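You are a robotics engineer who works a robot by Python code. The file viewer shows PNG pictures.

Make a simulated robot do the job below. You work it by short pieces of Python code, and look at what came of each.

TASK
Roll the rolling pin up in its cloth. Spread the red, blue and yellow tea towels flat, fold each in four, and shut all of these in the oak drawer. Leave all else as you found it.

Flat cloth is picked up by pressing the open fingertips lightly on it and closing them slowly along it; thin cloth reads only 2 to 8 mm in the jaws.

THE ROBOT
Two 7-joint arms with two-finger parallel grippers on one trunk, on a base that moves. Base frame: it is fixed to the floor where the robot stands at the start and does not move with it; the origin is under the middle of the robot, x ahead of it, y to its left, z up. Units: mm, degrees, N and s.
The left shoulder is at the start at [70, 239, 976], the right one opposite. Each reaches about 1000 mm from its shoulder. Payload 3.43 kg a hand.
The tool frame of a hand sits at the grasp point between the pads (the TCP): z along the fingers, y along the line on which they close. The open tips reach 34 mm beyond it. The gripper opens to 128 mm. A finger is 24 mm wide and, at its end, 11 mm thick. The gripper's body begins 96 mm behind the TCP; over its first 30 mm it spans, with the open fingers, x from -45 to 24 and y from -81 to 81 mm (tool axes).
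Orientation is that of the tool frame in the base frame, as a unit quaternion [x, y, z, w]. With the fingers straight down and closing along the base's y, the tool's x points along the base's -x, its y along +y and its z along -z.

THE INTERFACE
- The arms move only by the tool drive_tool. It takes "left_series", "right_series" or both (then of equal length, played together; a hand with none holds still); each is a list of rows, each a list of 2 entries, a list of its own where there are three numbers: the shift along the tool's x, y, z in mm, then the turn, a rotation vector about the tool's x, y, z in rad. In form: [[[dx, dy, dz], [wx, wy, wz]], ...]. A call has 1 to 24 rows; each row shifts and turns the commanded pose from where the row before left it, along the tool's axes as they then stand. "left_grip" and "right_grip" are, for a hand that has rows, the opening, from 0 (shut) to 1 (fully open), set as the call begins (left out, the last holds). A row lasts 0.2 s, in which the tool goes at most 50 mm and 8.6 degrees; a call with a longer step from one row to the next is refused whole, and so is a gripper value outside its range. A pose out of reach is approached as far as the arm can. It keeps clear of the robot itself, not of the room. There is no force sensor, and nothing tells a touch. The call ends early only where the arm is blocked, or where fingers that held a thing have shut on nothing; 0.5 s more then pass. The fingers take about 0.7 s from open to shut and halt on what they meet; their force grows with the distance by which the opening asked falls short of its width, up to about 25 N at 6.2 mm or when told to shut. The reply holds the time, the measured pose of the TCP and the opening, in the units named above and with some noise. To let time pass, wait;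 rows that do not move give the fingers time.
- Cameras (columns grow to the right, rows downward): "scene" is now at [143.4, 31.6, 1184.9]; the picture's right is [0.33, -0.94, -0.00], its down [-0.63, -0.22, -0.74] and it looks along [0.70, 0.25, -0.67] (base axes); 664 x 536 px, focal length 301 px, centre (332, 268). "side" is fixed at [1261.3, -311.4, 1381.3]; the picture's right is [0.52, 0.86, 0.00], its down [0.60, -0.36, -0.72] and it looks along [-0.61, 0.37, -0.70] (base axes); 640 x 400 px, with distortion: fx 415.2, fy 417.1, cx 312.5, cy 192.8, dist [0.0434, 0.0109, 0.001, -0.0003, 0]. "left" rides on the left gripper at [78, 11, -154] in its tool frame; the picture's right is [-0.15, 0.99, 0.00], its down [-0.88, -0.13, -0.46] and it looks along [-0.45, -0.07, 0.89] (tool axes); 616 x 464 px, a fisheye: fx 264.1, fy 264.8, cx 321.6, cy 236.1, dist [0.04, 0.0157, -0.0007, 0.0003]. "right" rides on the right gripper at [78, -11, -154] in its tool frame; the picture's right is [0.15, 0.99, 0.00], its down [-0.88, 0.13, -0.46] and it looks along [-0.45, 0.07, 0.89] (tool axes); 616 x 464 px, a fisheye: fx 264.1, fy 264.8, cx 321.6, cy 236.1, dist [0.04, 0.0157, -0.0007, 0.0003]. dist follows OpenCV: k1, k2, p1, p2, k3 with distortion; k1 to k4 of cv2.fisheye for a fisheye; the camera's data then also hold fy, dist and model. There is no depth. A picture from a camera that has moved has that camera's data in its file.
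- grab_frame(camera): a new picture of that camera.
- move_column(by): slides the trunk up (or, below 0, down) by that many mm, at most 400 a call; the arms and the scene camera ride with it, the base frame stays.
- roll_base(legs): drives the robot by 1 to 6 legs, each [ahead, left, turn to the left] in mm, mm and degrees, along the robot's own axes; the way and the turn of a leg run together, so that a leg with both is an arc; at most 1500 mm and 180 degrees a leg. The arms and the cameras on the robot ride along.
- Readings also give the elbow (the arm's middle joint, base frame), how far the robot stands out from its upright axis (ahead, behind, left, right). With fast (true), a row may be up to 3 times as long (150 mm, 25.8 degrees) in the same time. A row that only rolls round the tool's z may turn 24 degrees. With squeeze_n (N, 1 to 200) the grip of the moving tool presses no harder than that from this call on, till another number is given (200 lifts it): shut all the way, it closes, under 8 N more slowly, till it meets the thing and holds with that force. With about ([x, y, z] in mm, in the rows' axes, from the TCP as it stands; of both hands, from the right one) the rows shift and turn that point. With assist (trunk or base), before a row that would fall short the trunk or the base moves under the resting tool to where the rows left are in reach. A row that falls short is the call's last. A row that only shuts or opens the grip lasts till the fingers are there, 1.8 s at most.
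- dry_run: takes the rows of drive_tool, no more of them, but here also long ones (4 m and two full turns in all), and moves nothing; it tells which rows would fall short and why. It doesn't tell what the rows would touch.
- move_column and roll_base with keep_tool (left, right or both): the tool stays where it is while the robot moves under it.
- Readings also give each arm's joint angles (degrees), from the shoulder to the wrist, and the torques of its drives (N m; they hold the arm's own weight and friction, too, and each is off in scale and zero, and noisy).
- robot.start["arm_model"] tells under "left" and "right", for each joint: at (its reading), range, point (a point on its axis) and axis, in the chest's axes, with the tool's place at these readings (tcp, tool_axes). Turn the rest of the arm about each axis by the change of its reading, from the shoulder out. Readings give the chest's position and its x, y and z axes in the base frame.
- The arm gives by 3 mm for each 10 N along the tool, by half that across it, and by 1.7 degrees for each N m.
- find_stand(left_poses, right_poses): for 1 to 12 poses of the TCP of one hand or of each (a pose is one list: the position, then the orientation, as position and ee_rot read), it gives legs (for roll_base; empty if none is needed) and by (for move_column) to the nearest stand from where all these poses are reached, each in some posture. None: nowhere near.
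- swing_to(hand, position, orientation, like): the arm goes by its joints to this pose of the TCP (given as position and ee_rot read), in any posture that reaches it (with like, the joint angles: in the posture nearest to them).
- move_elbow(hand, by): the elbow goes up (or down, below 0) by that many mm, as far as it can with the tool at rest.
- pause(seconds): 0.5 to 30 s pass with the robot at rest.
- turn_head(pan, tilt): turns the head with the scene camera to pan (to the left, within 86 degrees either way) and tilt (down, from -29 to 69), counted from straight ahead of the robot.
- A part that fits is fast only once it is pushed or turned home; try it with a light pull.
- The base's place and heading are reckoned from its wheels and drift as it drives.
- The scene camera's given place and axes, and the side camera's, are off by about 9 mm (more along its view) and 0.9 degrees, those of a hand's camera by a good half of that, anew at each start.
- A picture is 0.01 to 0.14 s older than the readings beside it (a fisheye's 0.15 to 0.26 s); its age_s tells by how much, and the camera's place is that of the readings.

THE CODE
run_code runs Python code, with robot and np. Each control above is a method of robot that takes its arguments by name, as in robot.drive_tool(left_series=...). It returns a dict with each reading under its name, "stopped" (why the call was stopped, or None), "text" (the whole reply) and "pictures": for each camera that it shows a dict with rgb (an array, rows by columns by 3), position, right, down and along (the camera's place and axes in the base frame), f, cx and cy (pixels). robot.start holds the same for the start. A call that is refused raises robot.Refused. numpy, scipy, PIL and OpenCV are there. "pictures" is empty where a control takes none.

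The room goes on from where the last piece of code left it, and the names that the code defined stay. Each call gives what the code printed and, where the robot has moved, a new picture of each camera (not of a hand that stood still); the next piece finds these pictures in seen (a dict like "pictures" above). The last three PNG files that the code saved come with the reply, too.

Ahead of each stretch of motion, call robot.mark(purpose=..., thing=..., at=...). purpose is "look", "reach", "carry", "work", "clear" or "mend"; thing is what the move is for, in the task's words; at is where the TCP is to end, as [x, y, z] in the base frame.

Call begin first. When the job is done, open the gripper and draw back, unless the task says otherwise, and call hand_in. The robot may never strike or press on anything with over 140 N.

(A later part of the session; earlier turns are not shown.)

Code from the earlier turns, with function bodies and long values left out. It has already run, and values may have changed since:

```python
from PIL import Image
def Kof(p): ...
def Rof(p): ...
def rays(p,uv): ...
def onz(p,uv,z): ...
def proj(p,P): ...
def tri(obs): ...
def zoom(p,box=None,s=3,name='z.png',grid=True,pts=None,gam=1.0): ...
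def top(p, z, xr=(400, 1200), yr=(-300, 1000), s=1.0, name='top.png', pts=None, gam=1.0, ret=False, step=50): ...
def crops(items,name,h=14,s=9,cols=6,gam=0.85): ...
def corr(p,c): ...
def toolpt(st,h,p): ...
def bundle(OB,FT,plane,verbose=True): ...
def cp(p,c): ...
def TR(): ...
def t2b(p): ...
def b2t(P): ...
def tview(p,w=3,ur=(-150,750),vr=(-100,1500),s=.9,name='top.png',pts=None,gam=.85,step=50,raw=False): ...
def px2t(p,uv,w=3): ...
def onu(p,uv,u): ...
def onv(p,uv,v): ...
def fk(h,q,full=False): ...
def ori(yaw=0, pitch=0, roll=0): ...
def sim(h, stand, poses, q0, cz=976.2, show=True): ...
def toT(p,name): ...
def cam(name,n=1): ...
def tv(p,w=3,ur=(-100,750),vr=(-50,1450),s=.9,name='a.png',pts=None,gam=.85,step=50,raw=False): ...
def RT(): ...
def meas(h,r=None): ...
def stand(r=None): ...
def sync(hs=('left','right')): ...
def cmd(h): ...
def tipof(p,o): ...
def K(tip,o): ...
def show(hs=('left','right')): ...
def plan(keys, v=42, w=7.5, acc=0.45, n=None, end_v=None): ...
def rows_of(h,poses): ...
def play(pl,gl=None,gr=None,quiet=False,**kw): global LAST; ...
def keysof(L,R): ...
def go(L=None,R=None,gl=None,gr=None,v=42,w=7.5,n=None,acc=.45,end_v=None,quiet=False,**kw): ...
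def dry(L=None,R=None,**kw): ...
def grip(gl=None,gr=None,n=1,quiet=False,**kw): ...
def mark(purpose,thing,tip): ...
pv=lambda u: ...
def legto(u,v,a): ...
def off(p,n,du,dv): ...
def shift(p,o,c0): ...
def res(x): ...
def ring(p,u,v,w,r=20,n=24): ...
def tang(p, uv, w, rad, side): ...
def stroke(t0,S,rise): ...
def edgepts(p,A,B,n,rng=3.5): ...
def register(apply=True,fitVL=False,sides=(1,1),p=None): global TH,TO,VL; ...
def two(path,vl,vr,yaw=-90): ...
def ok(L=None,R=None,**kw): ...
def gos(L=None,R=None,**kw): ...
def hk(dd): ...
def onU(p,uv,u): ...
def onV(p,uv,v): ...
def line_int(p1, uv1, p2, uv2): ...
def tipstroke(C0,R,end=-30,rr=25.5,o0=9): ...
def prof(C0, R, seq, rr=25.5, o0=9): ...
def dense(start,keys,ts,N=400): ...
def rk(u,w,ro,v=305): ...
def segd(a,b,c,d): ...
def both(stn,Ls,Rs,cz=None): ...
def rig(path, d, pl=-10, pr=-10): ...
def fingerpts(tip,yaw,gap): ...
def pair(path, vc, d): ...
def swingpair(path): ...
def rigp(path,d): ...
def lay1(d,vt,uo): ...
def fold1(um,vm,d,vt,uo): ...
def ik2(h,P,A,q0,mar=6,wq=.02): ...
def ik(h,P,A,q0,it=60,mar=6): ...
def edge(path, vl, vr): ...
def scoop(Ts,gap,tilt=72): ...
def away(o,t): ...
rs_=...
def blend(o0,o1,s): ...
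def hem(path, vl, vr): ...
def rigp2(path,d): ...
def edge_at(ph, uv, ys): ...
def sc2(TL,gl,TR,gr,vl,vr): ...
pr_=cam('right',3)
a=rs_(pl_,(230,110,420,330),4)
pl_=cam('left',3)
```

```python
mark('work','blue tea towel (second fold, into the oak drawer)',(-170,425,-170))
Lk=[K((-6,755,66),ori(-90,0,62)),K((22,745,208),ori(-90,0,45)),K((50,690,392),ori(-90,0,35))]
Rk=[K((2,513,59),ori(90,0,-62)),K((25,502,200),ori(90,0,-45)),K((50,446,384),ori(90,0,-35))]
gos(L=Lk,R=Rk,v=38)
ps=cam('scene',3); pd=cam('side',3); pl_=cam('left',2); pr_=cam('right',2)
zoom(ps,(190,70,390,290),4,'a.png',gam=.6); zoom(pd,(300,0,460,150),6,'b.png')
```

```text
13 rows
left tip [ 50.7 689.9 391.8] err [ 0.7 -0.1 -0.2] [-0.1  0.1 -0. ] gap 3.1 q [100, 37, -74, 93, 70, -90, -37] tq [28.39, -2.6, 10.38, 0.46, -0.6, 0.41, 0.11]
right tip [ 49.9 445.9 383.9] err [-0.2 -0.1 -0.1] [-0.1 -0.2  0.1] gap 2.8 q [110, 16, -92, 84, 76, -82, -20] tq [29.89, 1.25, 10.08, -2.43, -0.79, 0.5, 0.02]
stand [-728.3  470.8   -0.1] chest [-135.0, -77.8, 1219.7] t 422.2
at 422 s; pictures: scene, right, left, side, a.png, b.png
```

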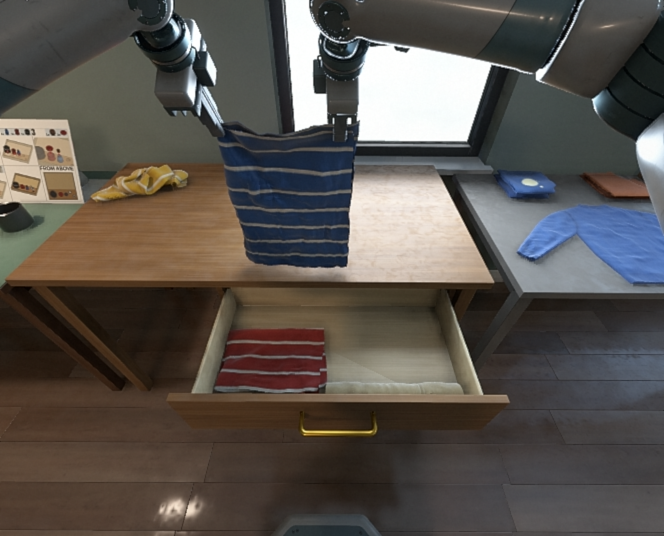

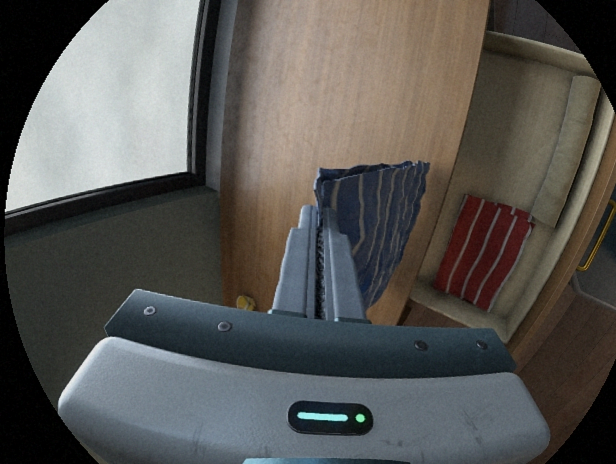

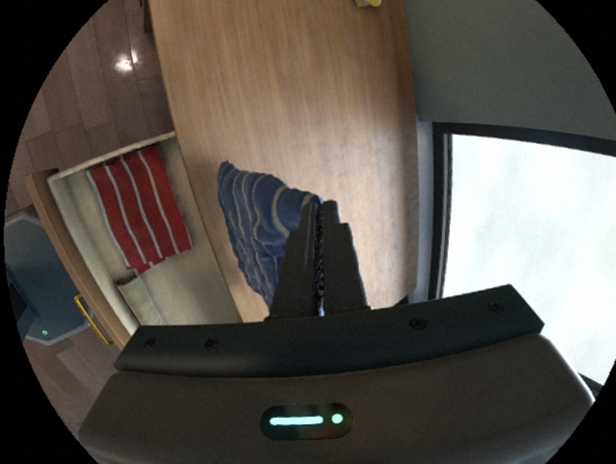

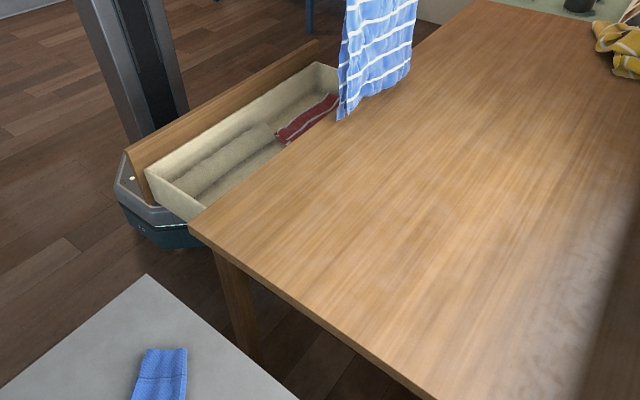

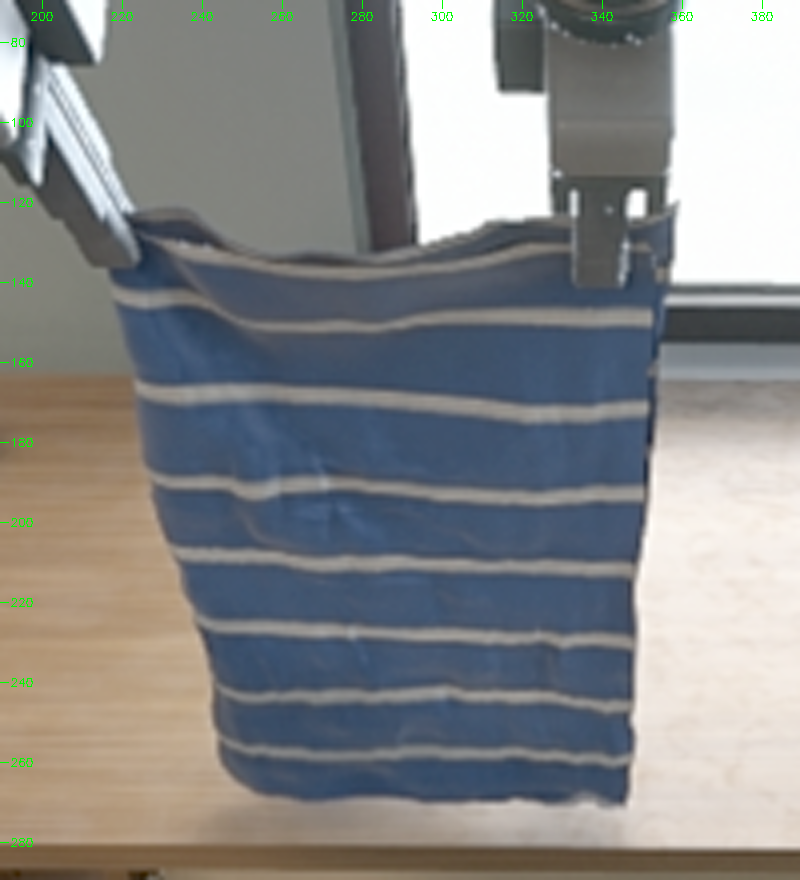

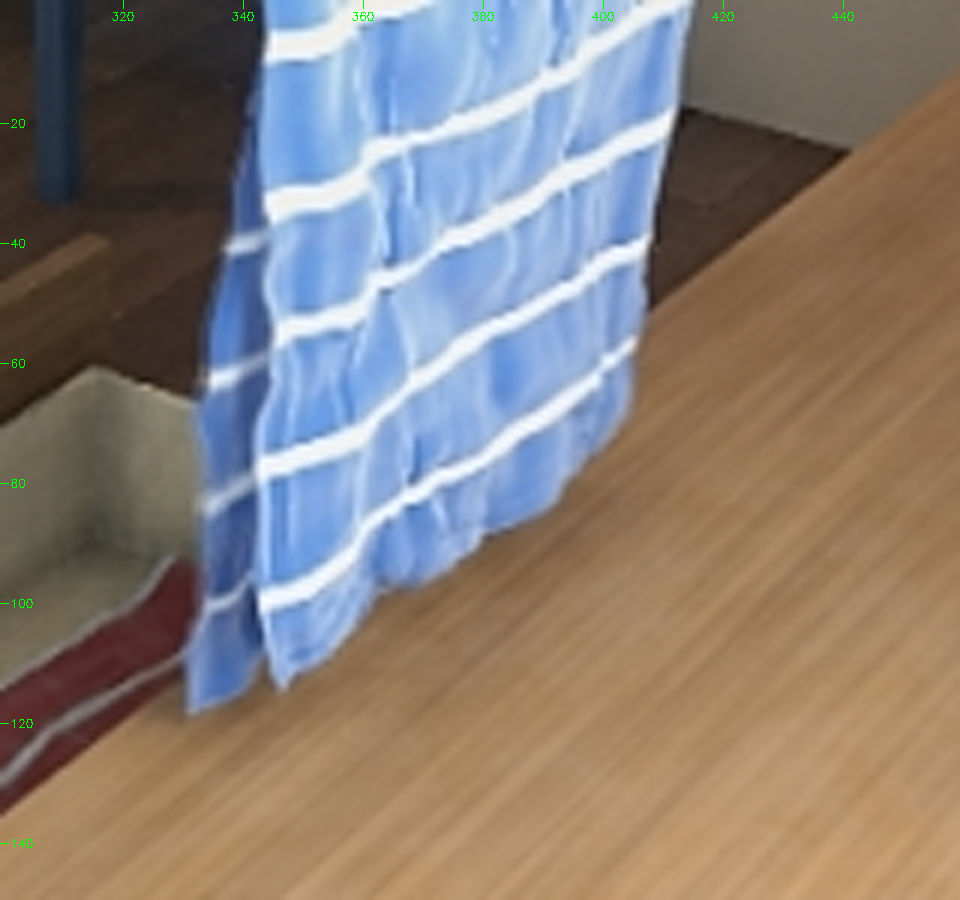

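```python
ps=cam('scene',2); pd=cam('side',2); pl_=cam('left',2); pr_=cam('right',2)
Image.fromarray(np.hstack([rs_(pr_,(390,145,445,200),8),rs_(pl_,(205,145,260,200),8),rs_(pd,(315,85,370,140),8)])).save('a.png')
print('near R',tri([(ps,(346,270)),(pd,(331,118.5)),(pr_,(430,163))]))
print('far R',tri([(pd,(346.5,114.5)),(pr_,(417,160))]))
print('L',tri([(ps,(245,262)),(pd,(404,70)),(pl_,(221,162))]))
print(onU(ps,(358,121),30),onU(ps,(217,140),50))
def edge2(path,vl,vr,dl=(0,0,0)):
    return dict(L=[K(np.array((u,vl,w))+dl,ori(-90,0,t)) for u,w,t in path],R=[K((u,vr,w),ori(90,0,-t)) for u,w,t in path])
a=edge2([(-60,385,28)],590,346,(0,0,8)); b=edge2([(-150,330,20)],455,211,(0,0,8)); c=edge2([(-186,200,12)],428,184,(0,0,8))
Zb=edge2([(-176,180,12),(-112,158,16),(-60,100,21),(-24,10,26)],428,184,(0,0,8)); Zc=edge2([(-30,-35,22),(-80,-68,12),(-135,-120,6),(-150,-168,4)],428,184)
Lk=a['L']+b['L']+c['L']; Rk=a['R']+b['R']+c['R']
both(stand(),Lk+Zb['L']+Zc['L'],Rk+Zb['R']+Zc['R']); print(ok(Lk+Zb['L']+Zc['L'],Rk+Zb['R']+Zc['R']))
```

```text
near R (array([ 37.9, 416.7,  15.4]), array([5.2, 6.2, 9. ]))
far R (array([ 69.7, 417.8,  41.1]), array([2.3, 2.3]))
L (array([ 64.2, 710.7,  20.2]), array([5.8, 2.6, 6.3]))
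[[ 30.  411.5 418.9]] [[ 50.  697.4 373.1]]
L [ 103.   30.  -74.  104.   79. -101.  -19.] 0 R [113.  32. -90. 104.  85. -88. -17.] 0 dist 244
L [ 101.   14.  -76.  106.   85. -103.    1.] 0 R [112.  52. -91. 120.  91. -90. -22.] 0 dist 244
L [ 90.  12. -82. 109.  81. -99.   6.] 0 R [101.  57. -97. 125.  85. -84. -23.] 0 dist 244
L [ 88.  12. -84. 107.  79. -97.   4.] 0 R [ 99.  57. -98. 123.  83. -82. -23.] 0 dist 244
L [ 87.  11. -87.  99.  72. -93.  -3.] 0 R [ 96.  53. -99. 115.  77. -77. -27.] 0 dist 244
L [ 83.  11. -91.  93.  63. -85.  -6.] 0 R [  90.   50. -101.  108.   68.  -69.  -27.] 0 dist 244
L [ 77.   9. -97.  85.  52. -76.  -6.] 0 R [  81.   47. -103.  100.   55.  -59.  -24.] 0 dist 244
L [ 73.   8. -97.  80.  53. -73. -10.] 0 R [  78.   45. -104.   95.   57.  -57.  -26.] 0 dist 244
L [ 70.   8. -96.  79.  61. -75. -13.] 0 R [  76.   44. -105.   94.   66.  -60.  -31.] 0 dist 244
L [ 66.   8. -98.  80.  62. -74. -12.] 0 R [  72.   44. -107.   95.   67.  -59.  -30.] 0 dist 244
L [ 62.   6. -99.  75.  61. -71. -14.] 0 R [  68.   42. -108.   91.   67.  -56.  -31.] 0 dist 244
True
at 425 s; pictures: scene, side, a.png
```

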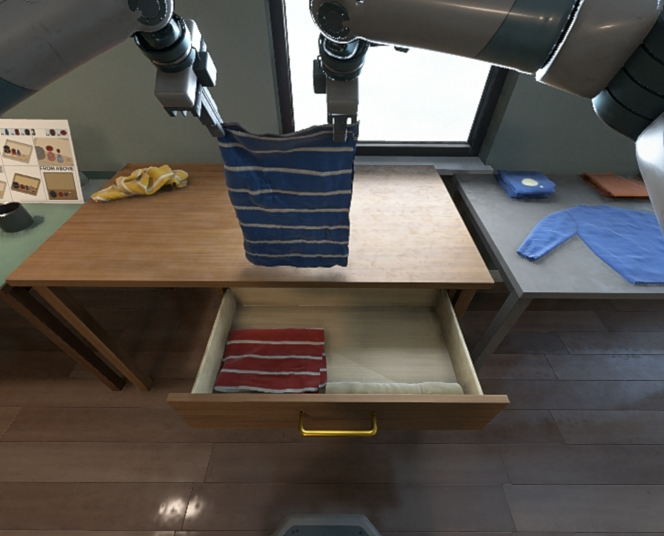

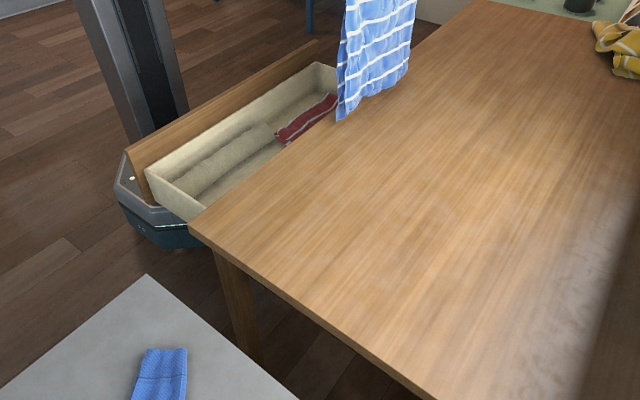

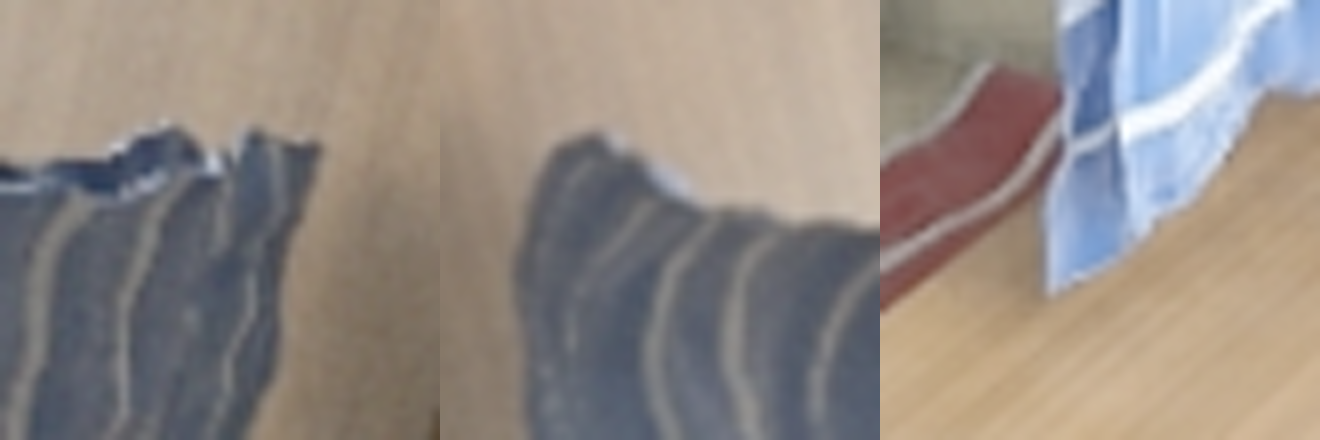

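```python
c=edge2([(-184,192,12)],428,184,(0,0,8))
gos(L=a['L']+b['L']+c['L'],R=a['R']+b['R']+c['R'],v=34,acc=.25)
LAST=robot.pause(seconds=1)
ps=cam('scene',2); pd=cam('side',2); pl_=cam('left',2); pr_=cam('right',2)
zoom(pd,(170,80,310,215),7,'a.png',gam=.8); Image.fromarray(np.hstack([rs_(pr_,(295,130,385,240),7),rs_(pl_,(255,130,345,240),7)])).save('b.png'); zoom(ps,(320,290,490,400),6,'c.png',gam=.6)
```

```text
17 rows
left tip [-183.1  428.3  198.7] err [ 0.8  0.3 -1.3] [-0.1 -0.1  0.1] gap 3.1 q [94, 12, -88, 110, 83, -93, 7] tq [26.72, -0.74, 10.17, 0.81, -0.2, -0.13, 0.02]
right tip [-183.2  184.8  191.2] err [ 0.8  0.6 -0.8] [ 0.2 -0.   0.2] gap 2.8 q [100, 58, -96, 126, 84, -84, -22] tq [20.92, -1.76, 9.9, -0.9, -0.44, 0.37, 0.02]
stand [-728.3  470.8   -0.1] chest [-135.0, -80.0, 1219.0] t 429.1
at 430 s; pictures: scene, right, left, side, a.png, b.png, c.png
```

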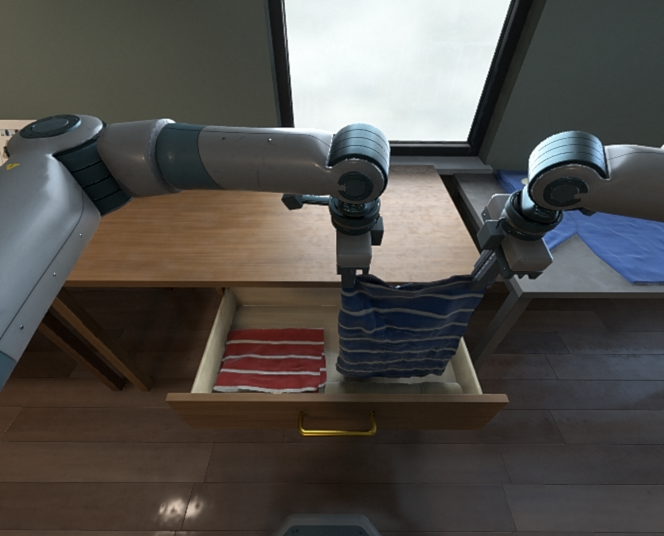

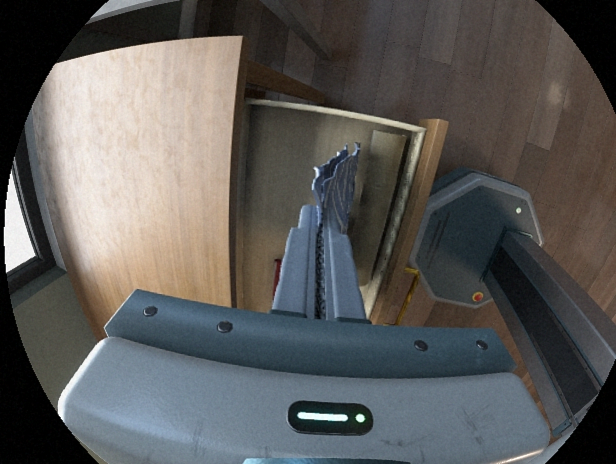

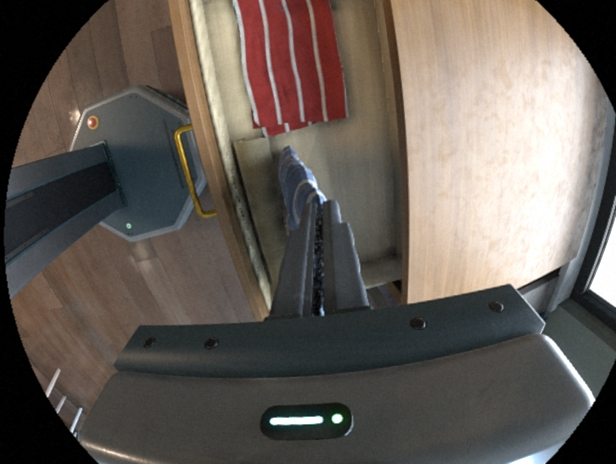

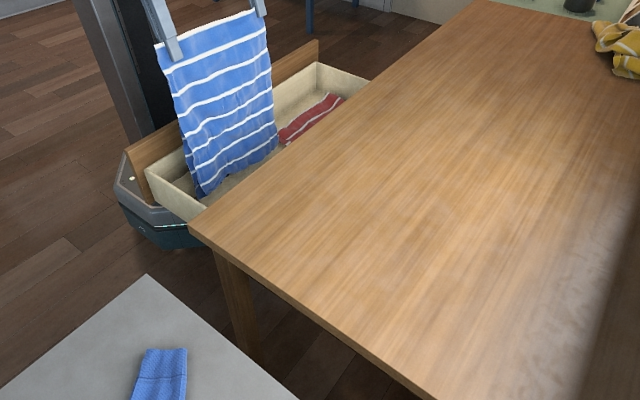

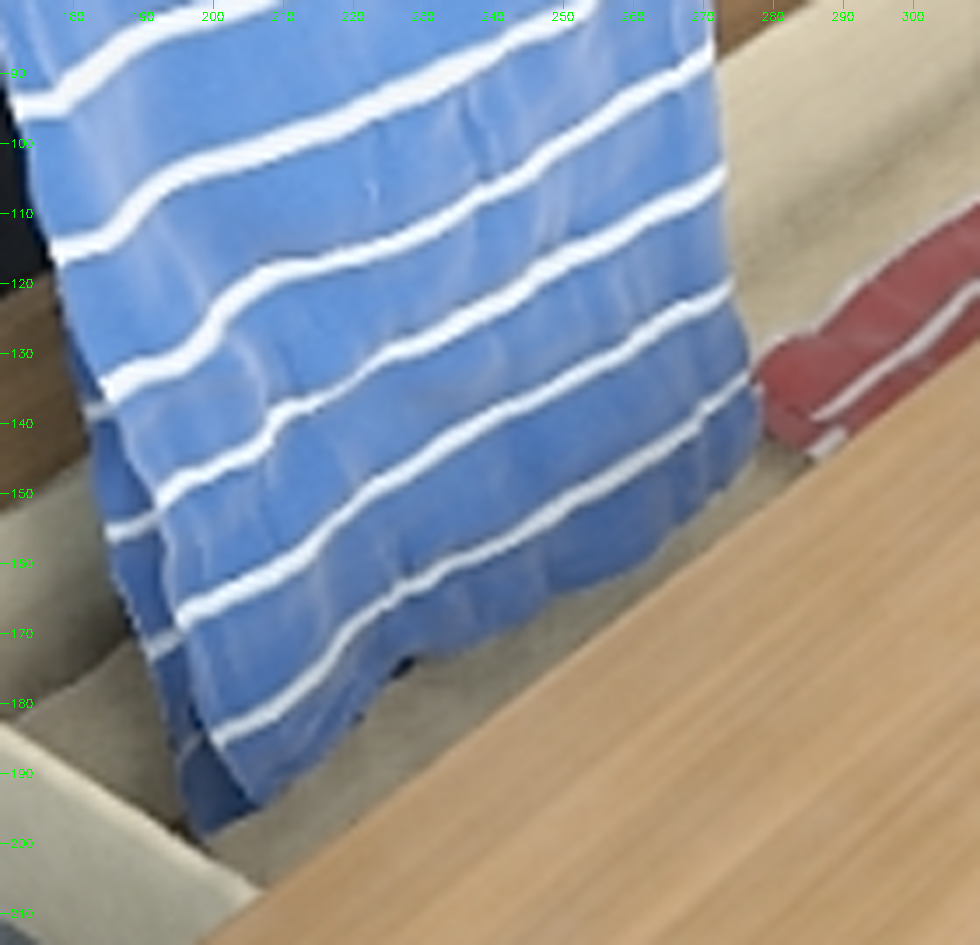

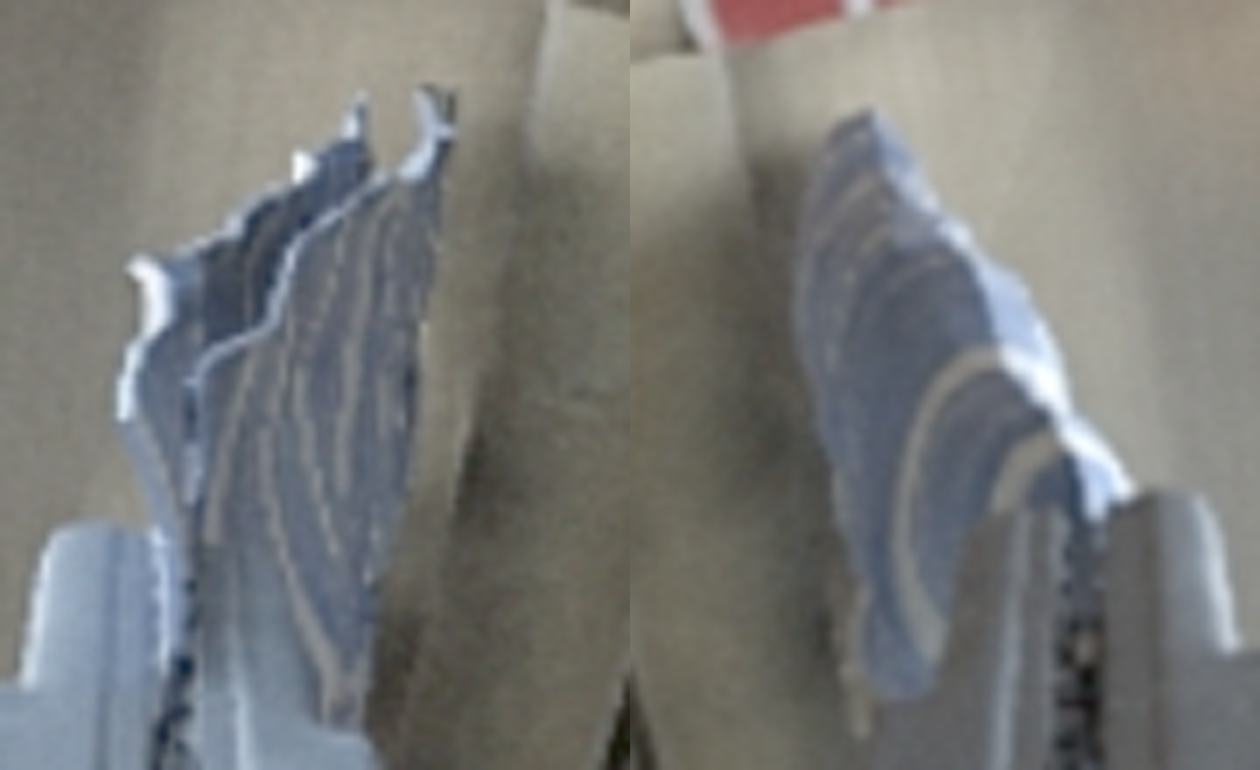

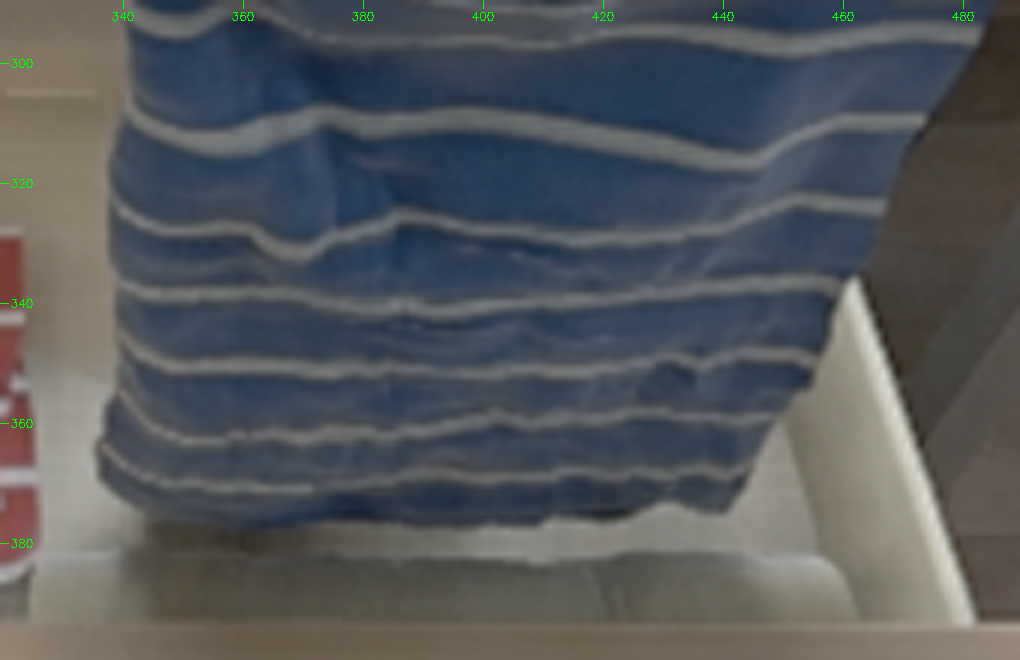

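```python
gos(**edge2([(-198,176,12)],428,184,(0,0,8)),v=14,quiet=True)
gos(**edge2([(-180,163,12),(-112,136,16),(-58,82,22),(-26,12,30)],428,184,(0,0,6)),v=36,acc=.4)
ps=cam('scene',3); pd=cam('side',3); pl_=cam('left',3); pr_=cam('right',3)
a=tv(pl_,-193,(-260,60),(100,480),2,None,gam=.6); b=tv(pr_,-193,(-260,60),(100,480),2,None,gam=.6)
Image.fromarray(np.hstack([a,b])).save('a.png'); zoom(ps,(320,270,490,400),6,'b.png',gam=.6)
```

```text
9 rows
left tip [-24.5 428.1  16.9] err [ 1.5  0.2 -1.1] [-0.1 -0.   0.1] gap 3.1 q [80, 9, -103, 90, 49, -74, 2] tq [29.12, -2.43, 10.5, 1.77, -0.47, 0.0, 0.02]
right tip [-25.1 185.2  11.3] err [ 0.9  1.1 -0.7] [0.1 0.  0.2] gap 2.8 q [80, 49, -103, 105, 47, -59, -18] tq [23.9, 3.66, 10.51, 0.9, -0.82, 0.65, 0.06]
stand [-728.3  470.9   -0.1] chest [-134.5, -79.9, 1219.1] t 433.6
at 434 s; pictures: scene, right, left, side, a.png, b.png
```

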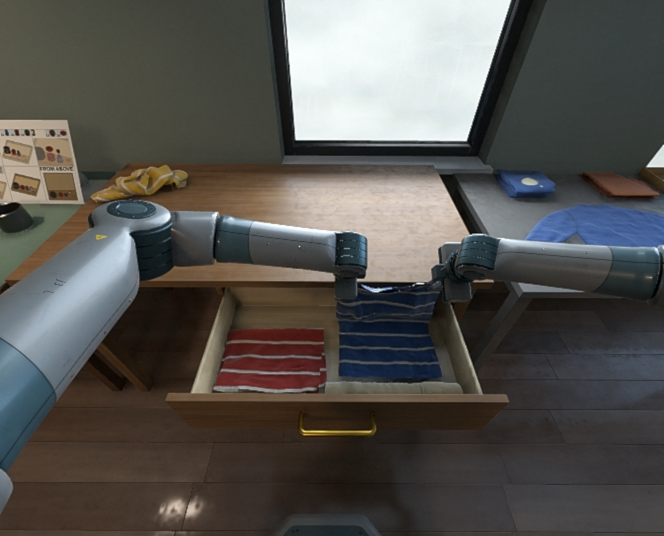

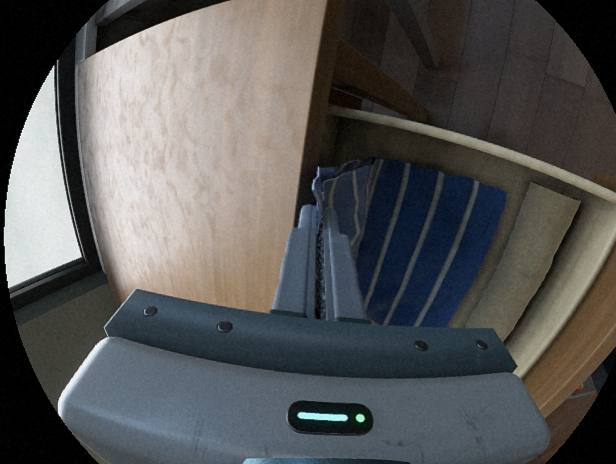

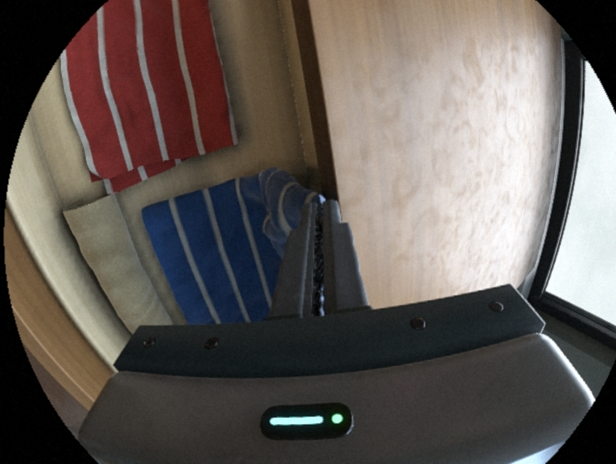

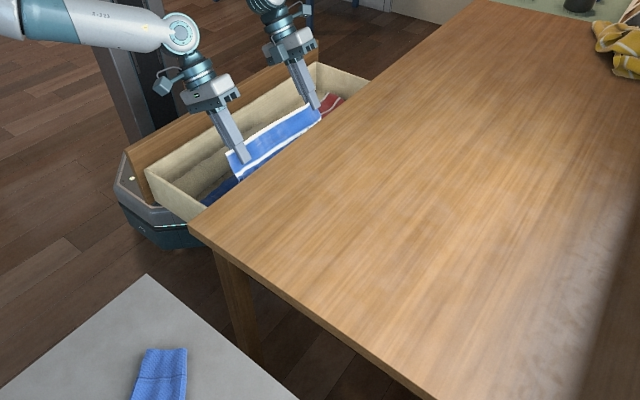

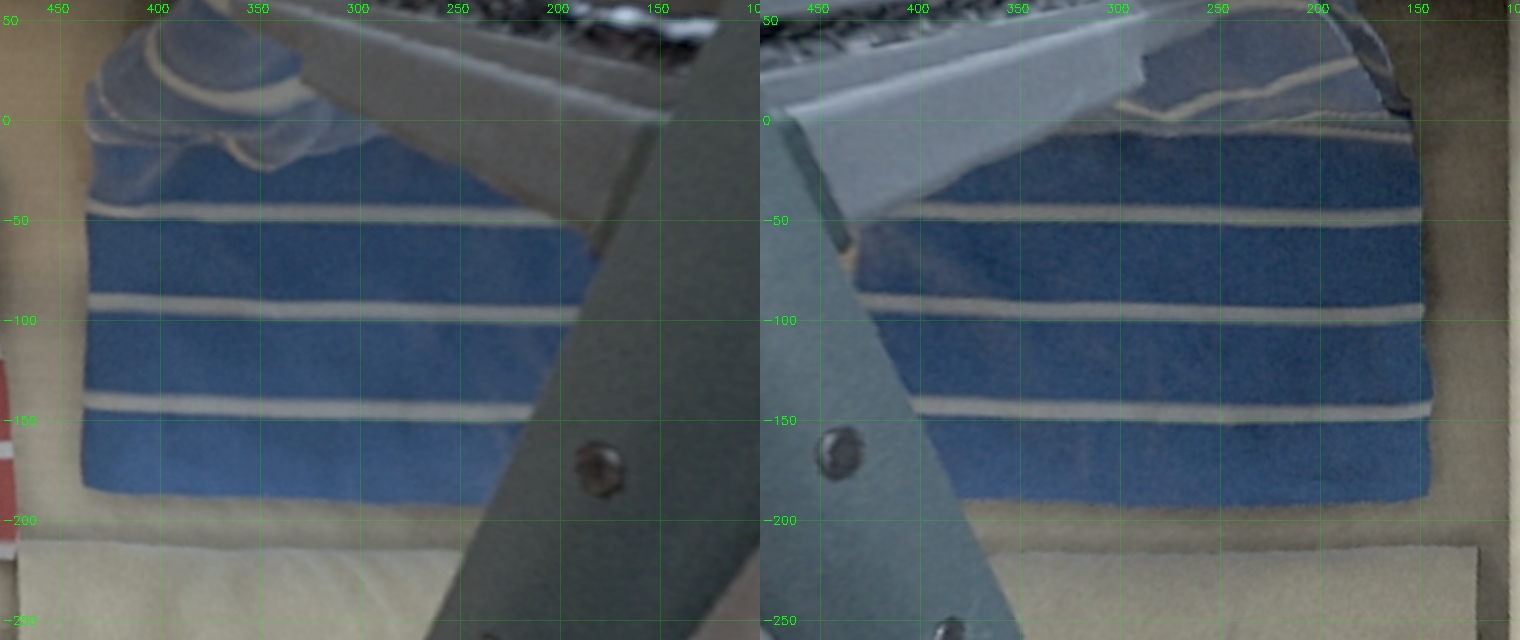

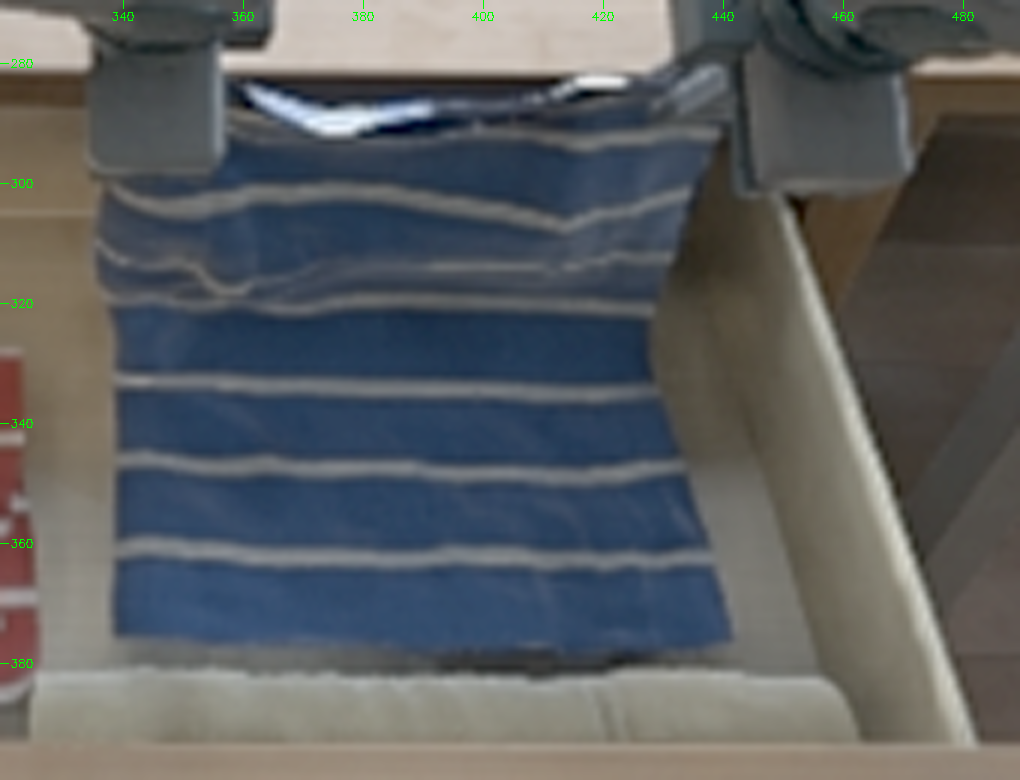

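```python
a=edge2([(-22,-32,32),(-50,-72,26),(-100,-122,22)],428,184,(-3,0,4)); b=edge2([(-134,-168,20)],428,184,(-9,0,0))
gos(L=a['L']+b['L'],R=a['R']+b['R'],v=28,acc=.4)
ps=cam('scene',3); pd=cam('side',3); pl_=cam('left',3); pr_=cam('right',3)
a=tv(pl_,-186,(-260,60),(100,480),2,None,gam=.6); b=tv(pr_,-186,(-260,60),(100,480),2,None,gam=.6)
Image.fromarray(np.hstack([a,b])).save('a.png'); zoom(ps,(320,270,490,400),6,'b.png',gam=.6)
```

```text
10 rows
left tip [-142.   428.6 -169.7] err [ 0.9  0.6 -1.7] [-0.1 -0.2  0.2] gap 3.1 q [64, 8, -109, 87, 42, -69, 7] tq [25.58, -3.38, 8.9, 4.11, -0.33, -0.12, 0.13]
right tip [-132.9  185.4 -169. ] err [ 1.   1.5 -1. ] [-0.1 -0.1  0. ] gap 2.8 q [63, 46, -107, 100, 38, -53, -12] tq [22.44, 6.51, 8.53, 2.0, -0.53, 0.38, -0.01]
stand [-728.3  470.9   -0.1] chest [-135.0, -80.1, 1220.2] t 436.8
at 437 s; pictures: scene, right, left, side, a.png, b.png
```

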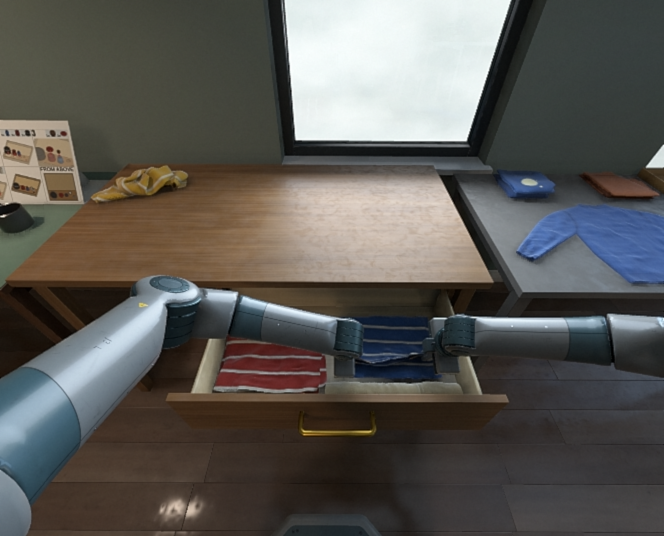

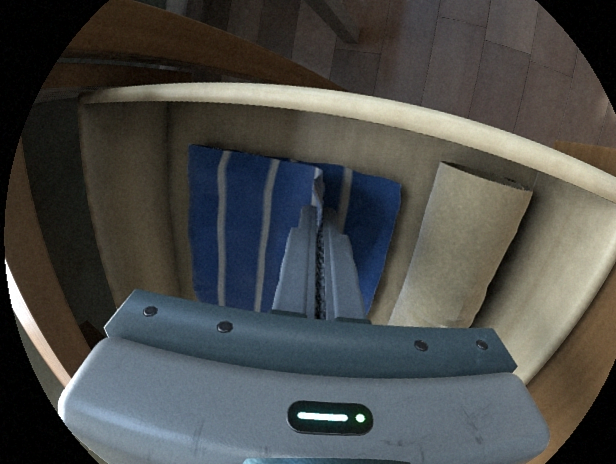

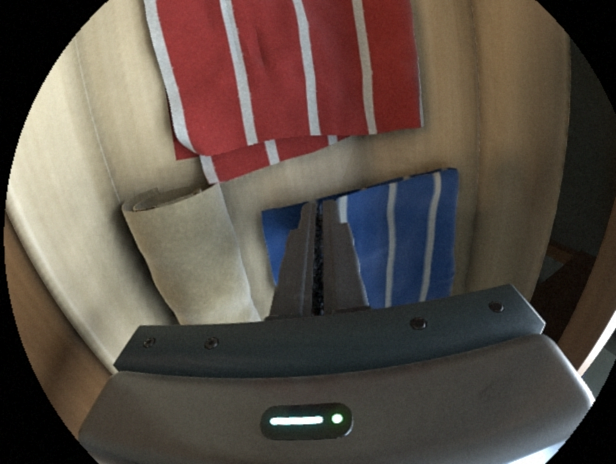

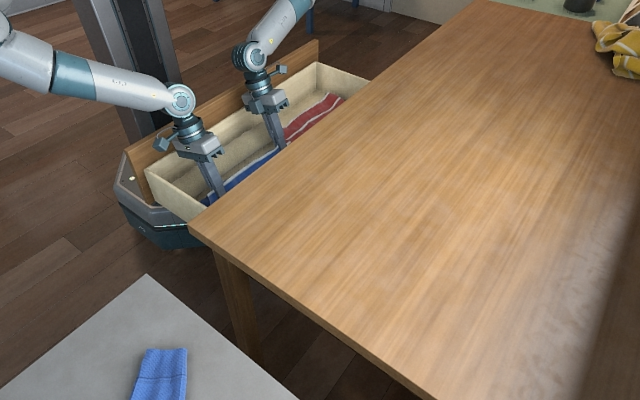

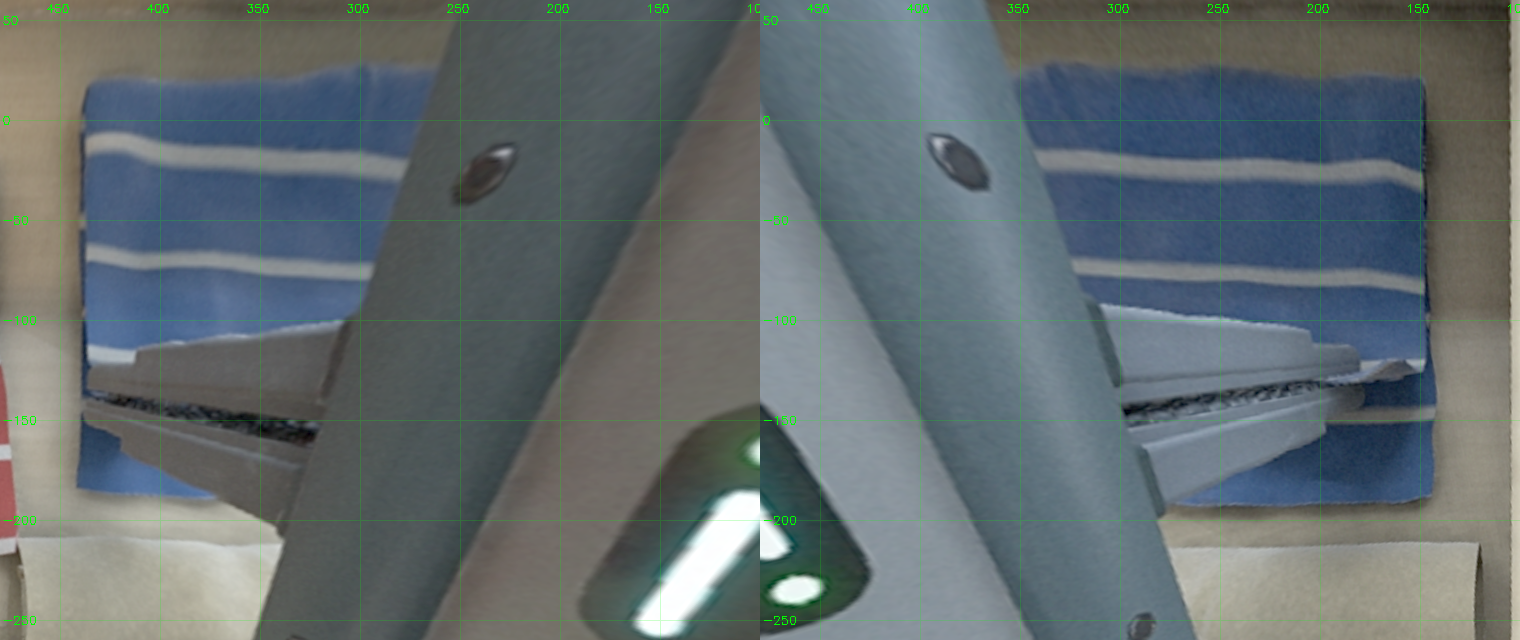

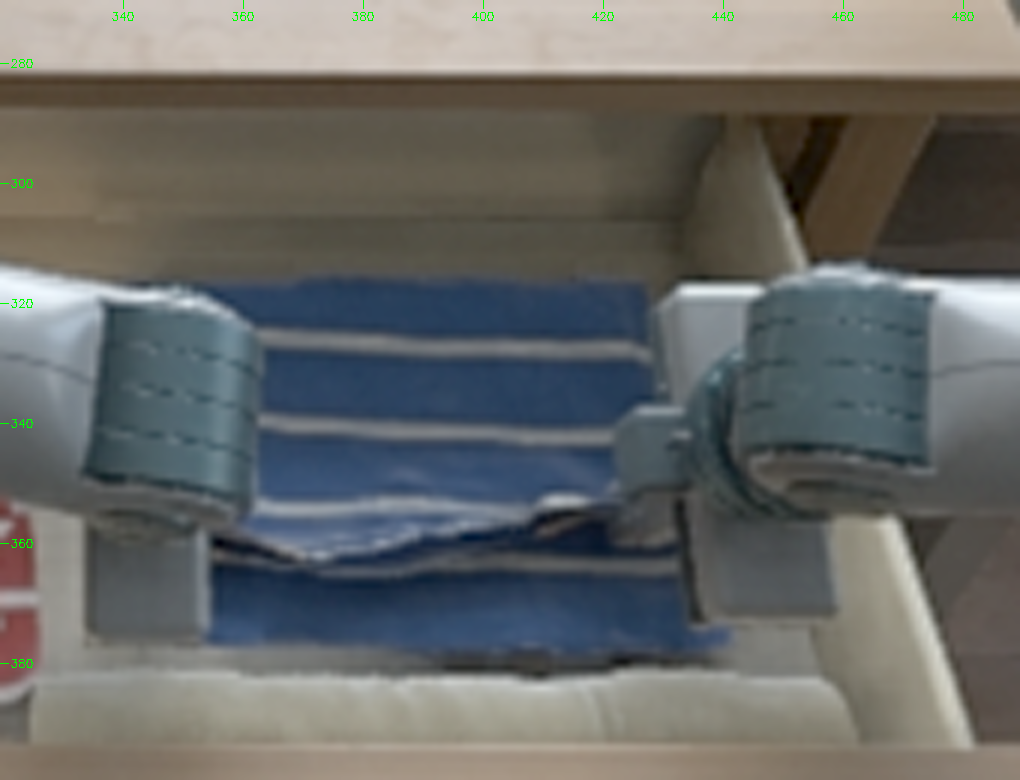

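```python
show()
print(stand())
```

```text
left tip [-142.   428.6 -169.7] err [ 0.9  0.6 -1.7] [-0.1 -0.2  0.2] gap 3.1 q [64, 8, -109, 87, 42, -69, 7] tq [25.58, -3.38, 8.9, 4.11, -0.33, -0.12, 0.13]
right tip [-132.9  185.4 -169. ] err [ 1.   1.5 -1. ] [-0.1 -0.1  0. ] gap 2.8 q [63, 46, -107, 100, 38, -53, -12] tq [22.44, 6.51, 8.53, 2.0, -0.53, 0.38, -0.01]
stand [-728.3  470.9   -0.1] chest [-135.0, -80.1, 1220.2] t 436.8
[-728.3  470.9   -0.1]
at 437 s; pictures: none, as the robot has not moved
```

```python
ps=cam('scene',3); pl=cam('left',2); pr=cam('right',2)
zoom(ps,None,2,'a.png',gam=.8)
zoom(pl,None,2,'b.png',gam=.8)
zoom(pr,None,2,'c.png',gam=.8)
```

```text
at 437 s; pictures: a.png, b.png, c.png
```

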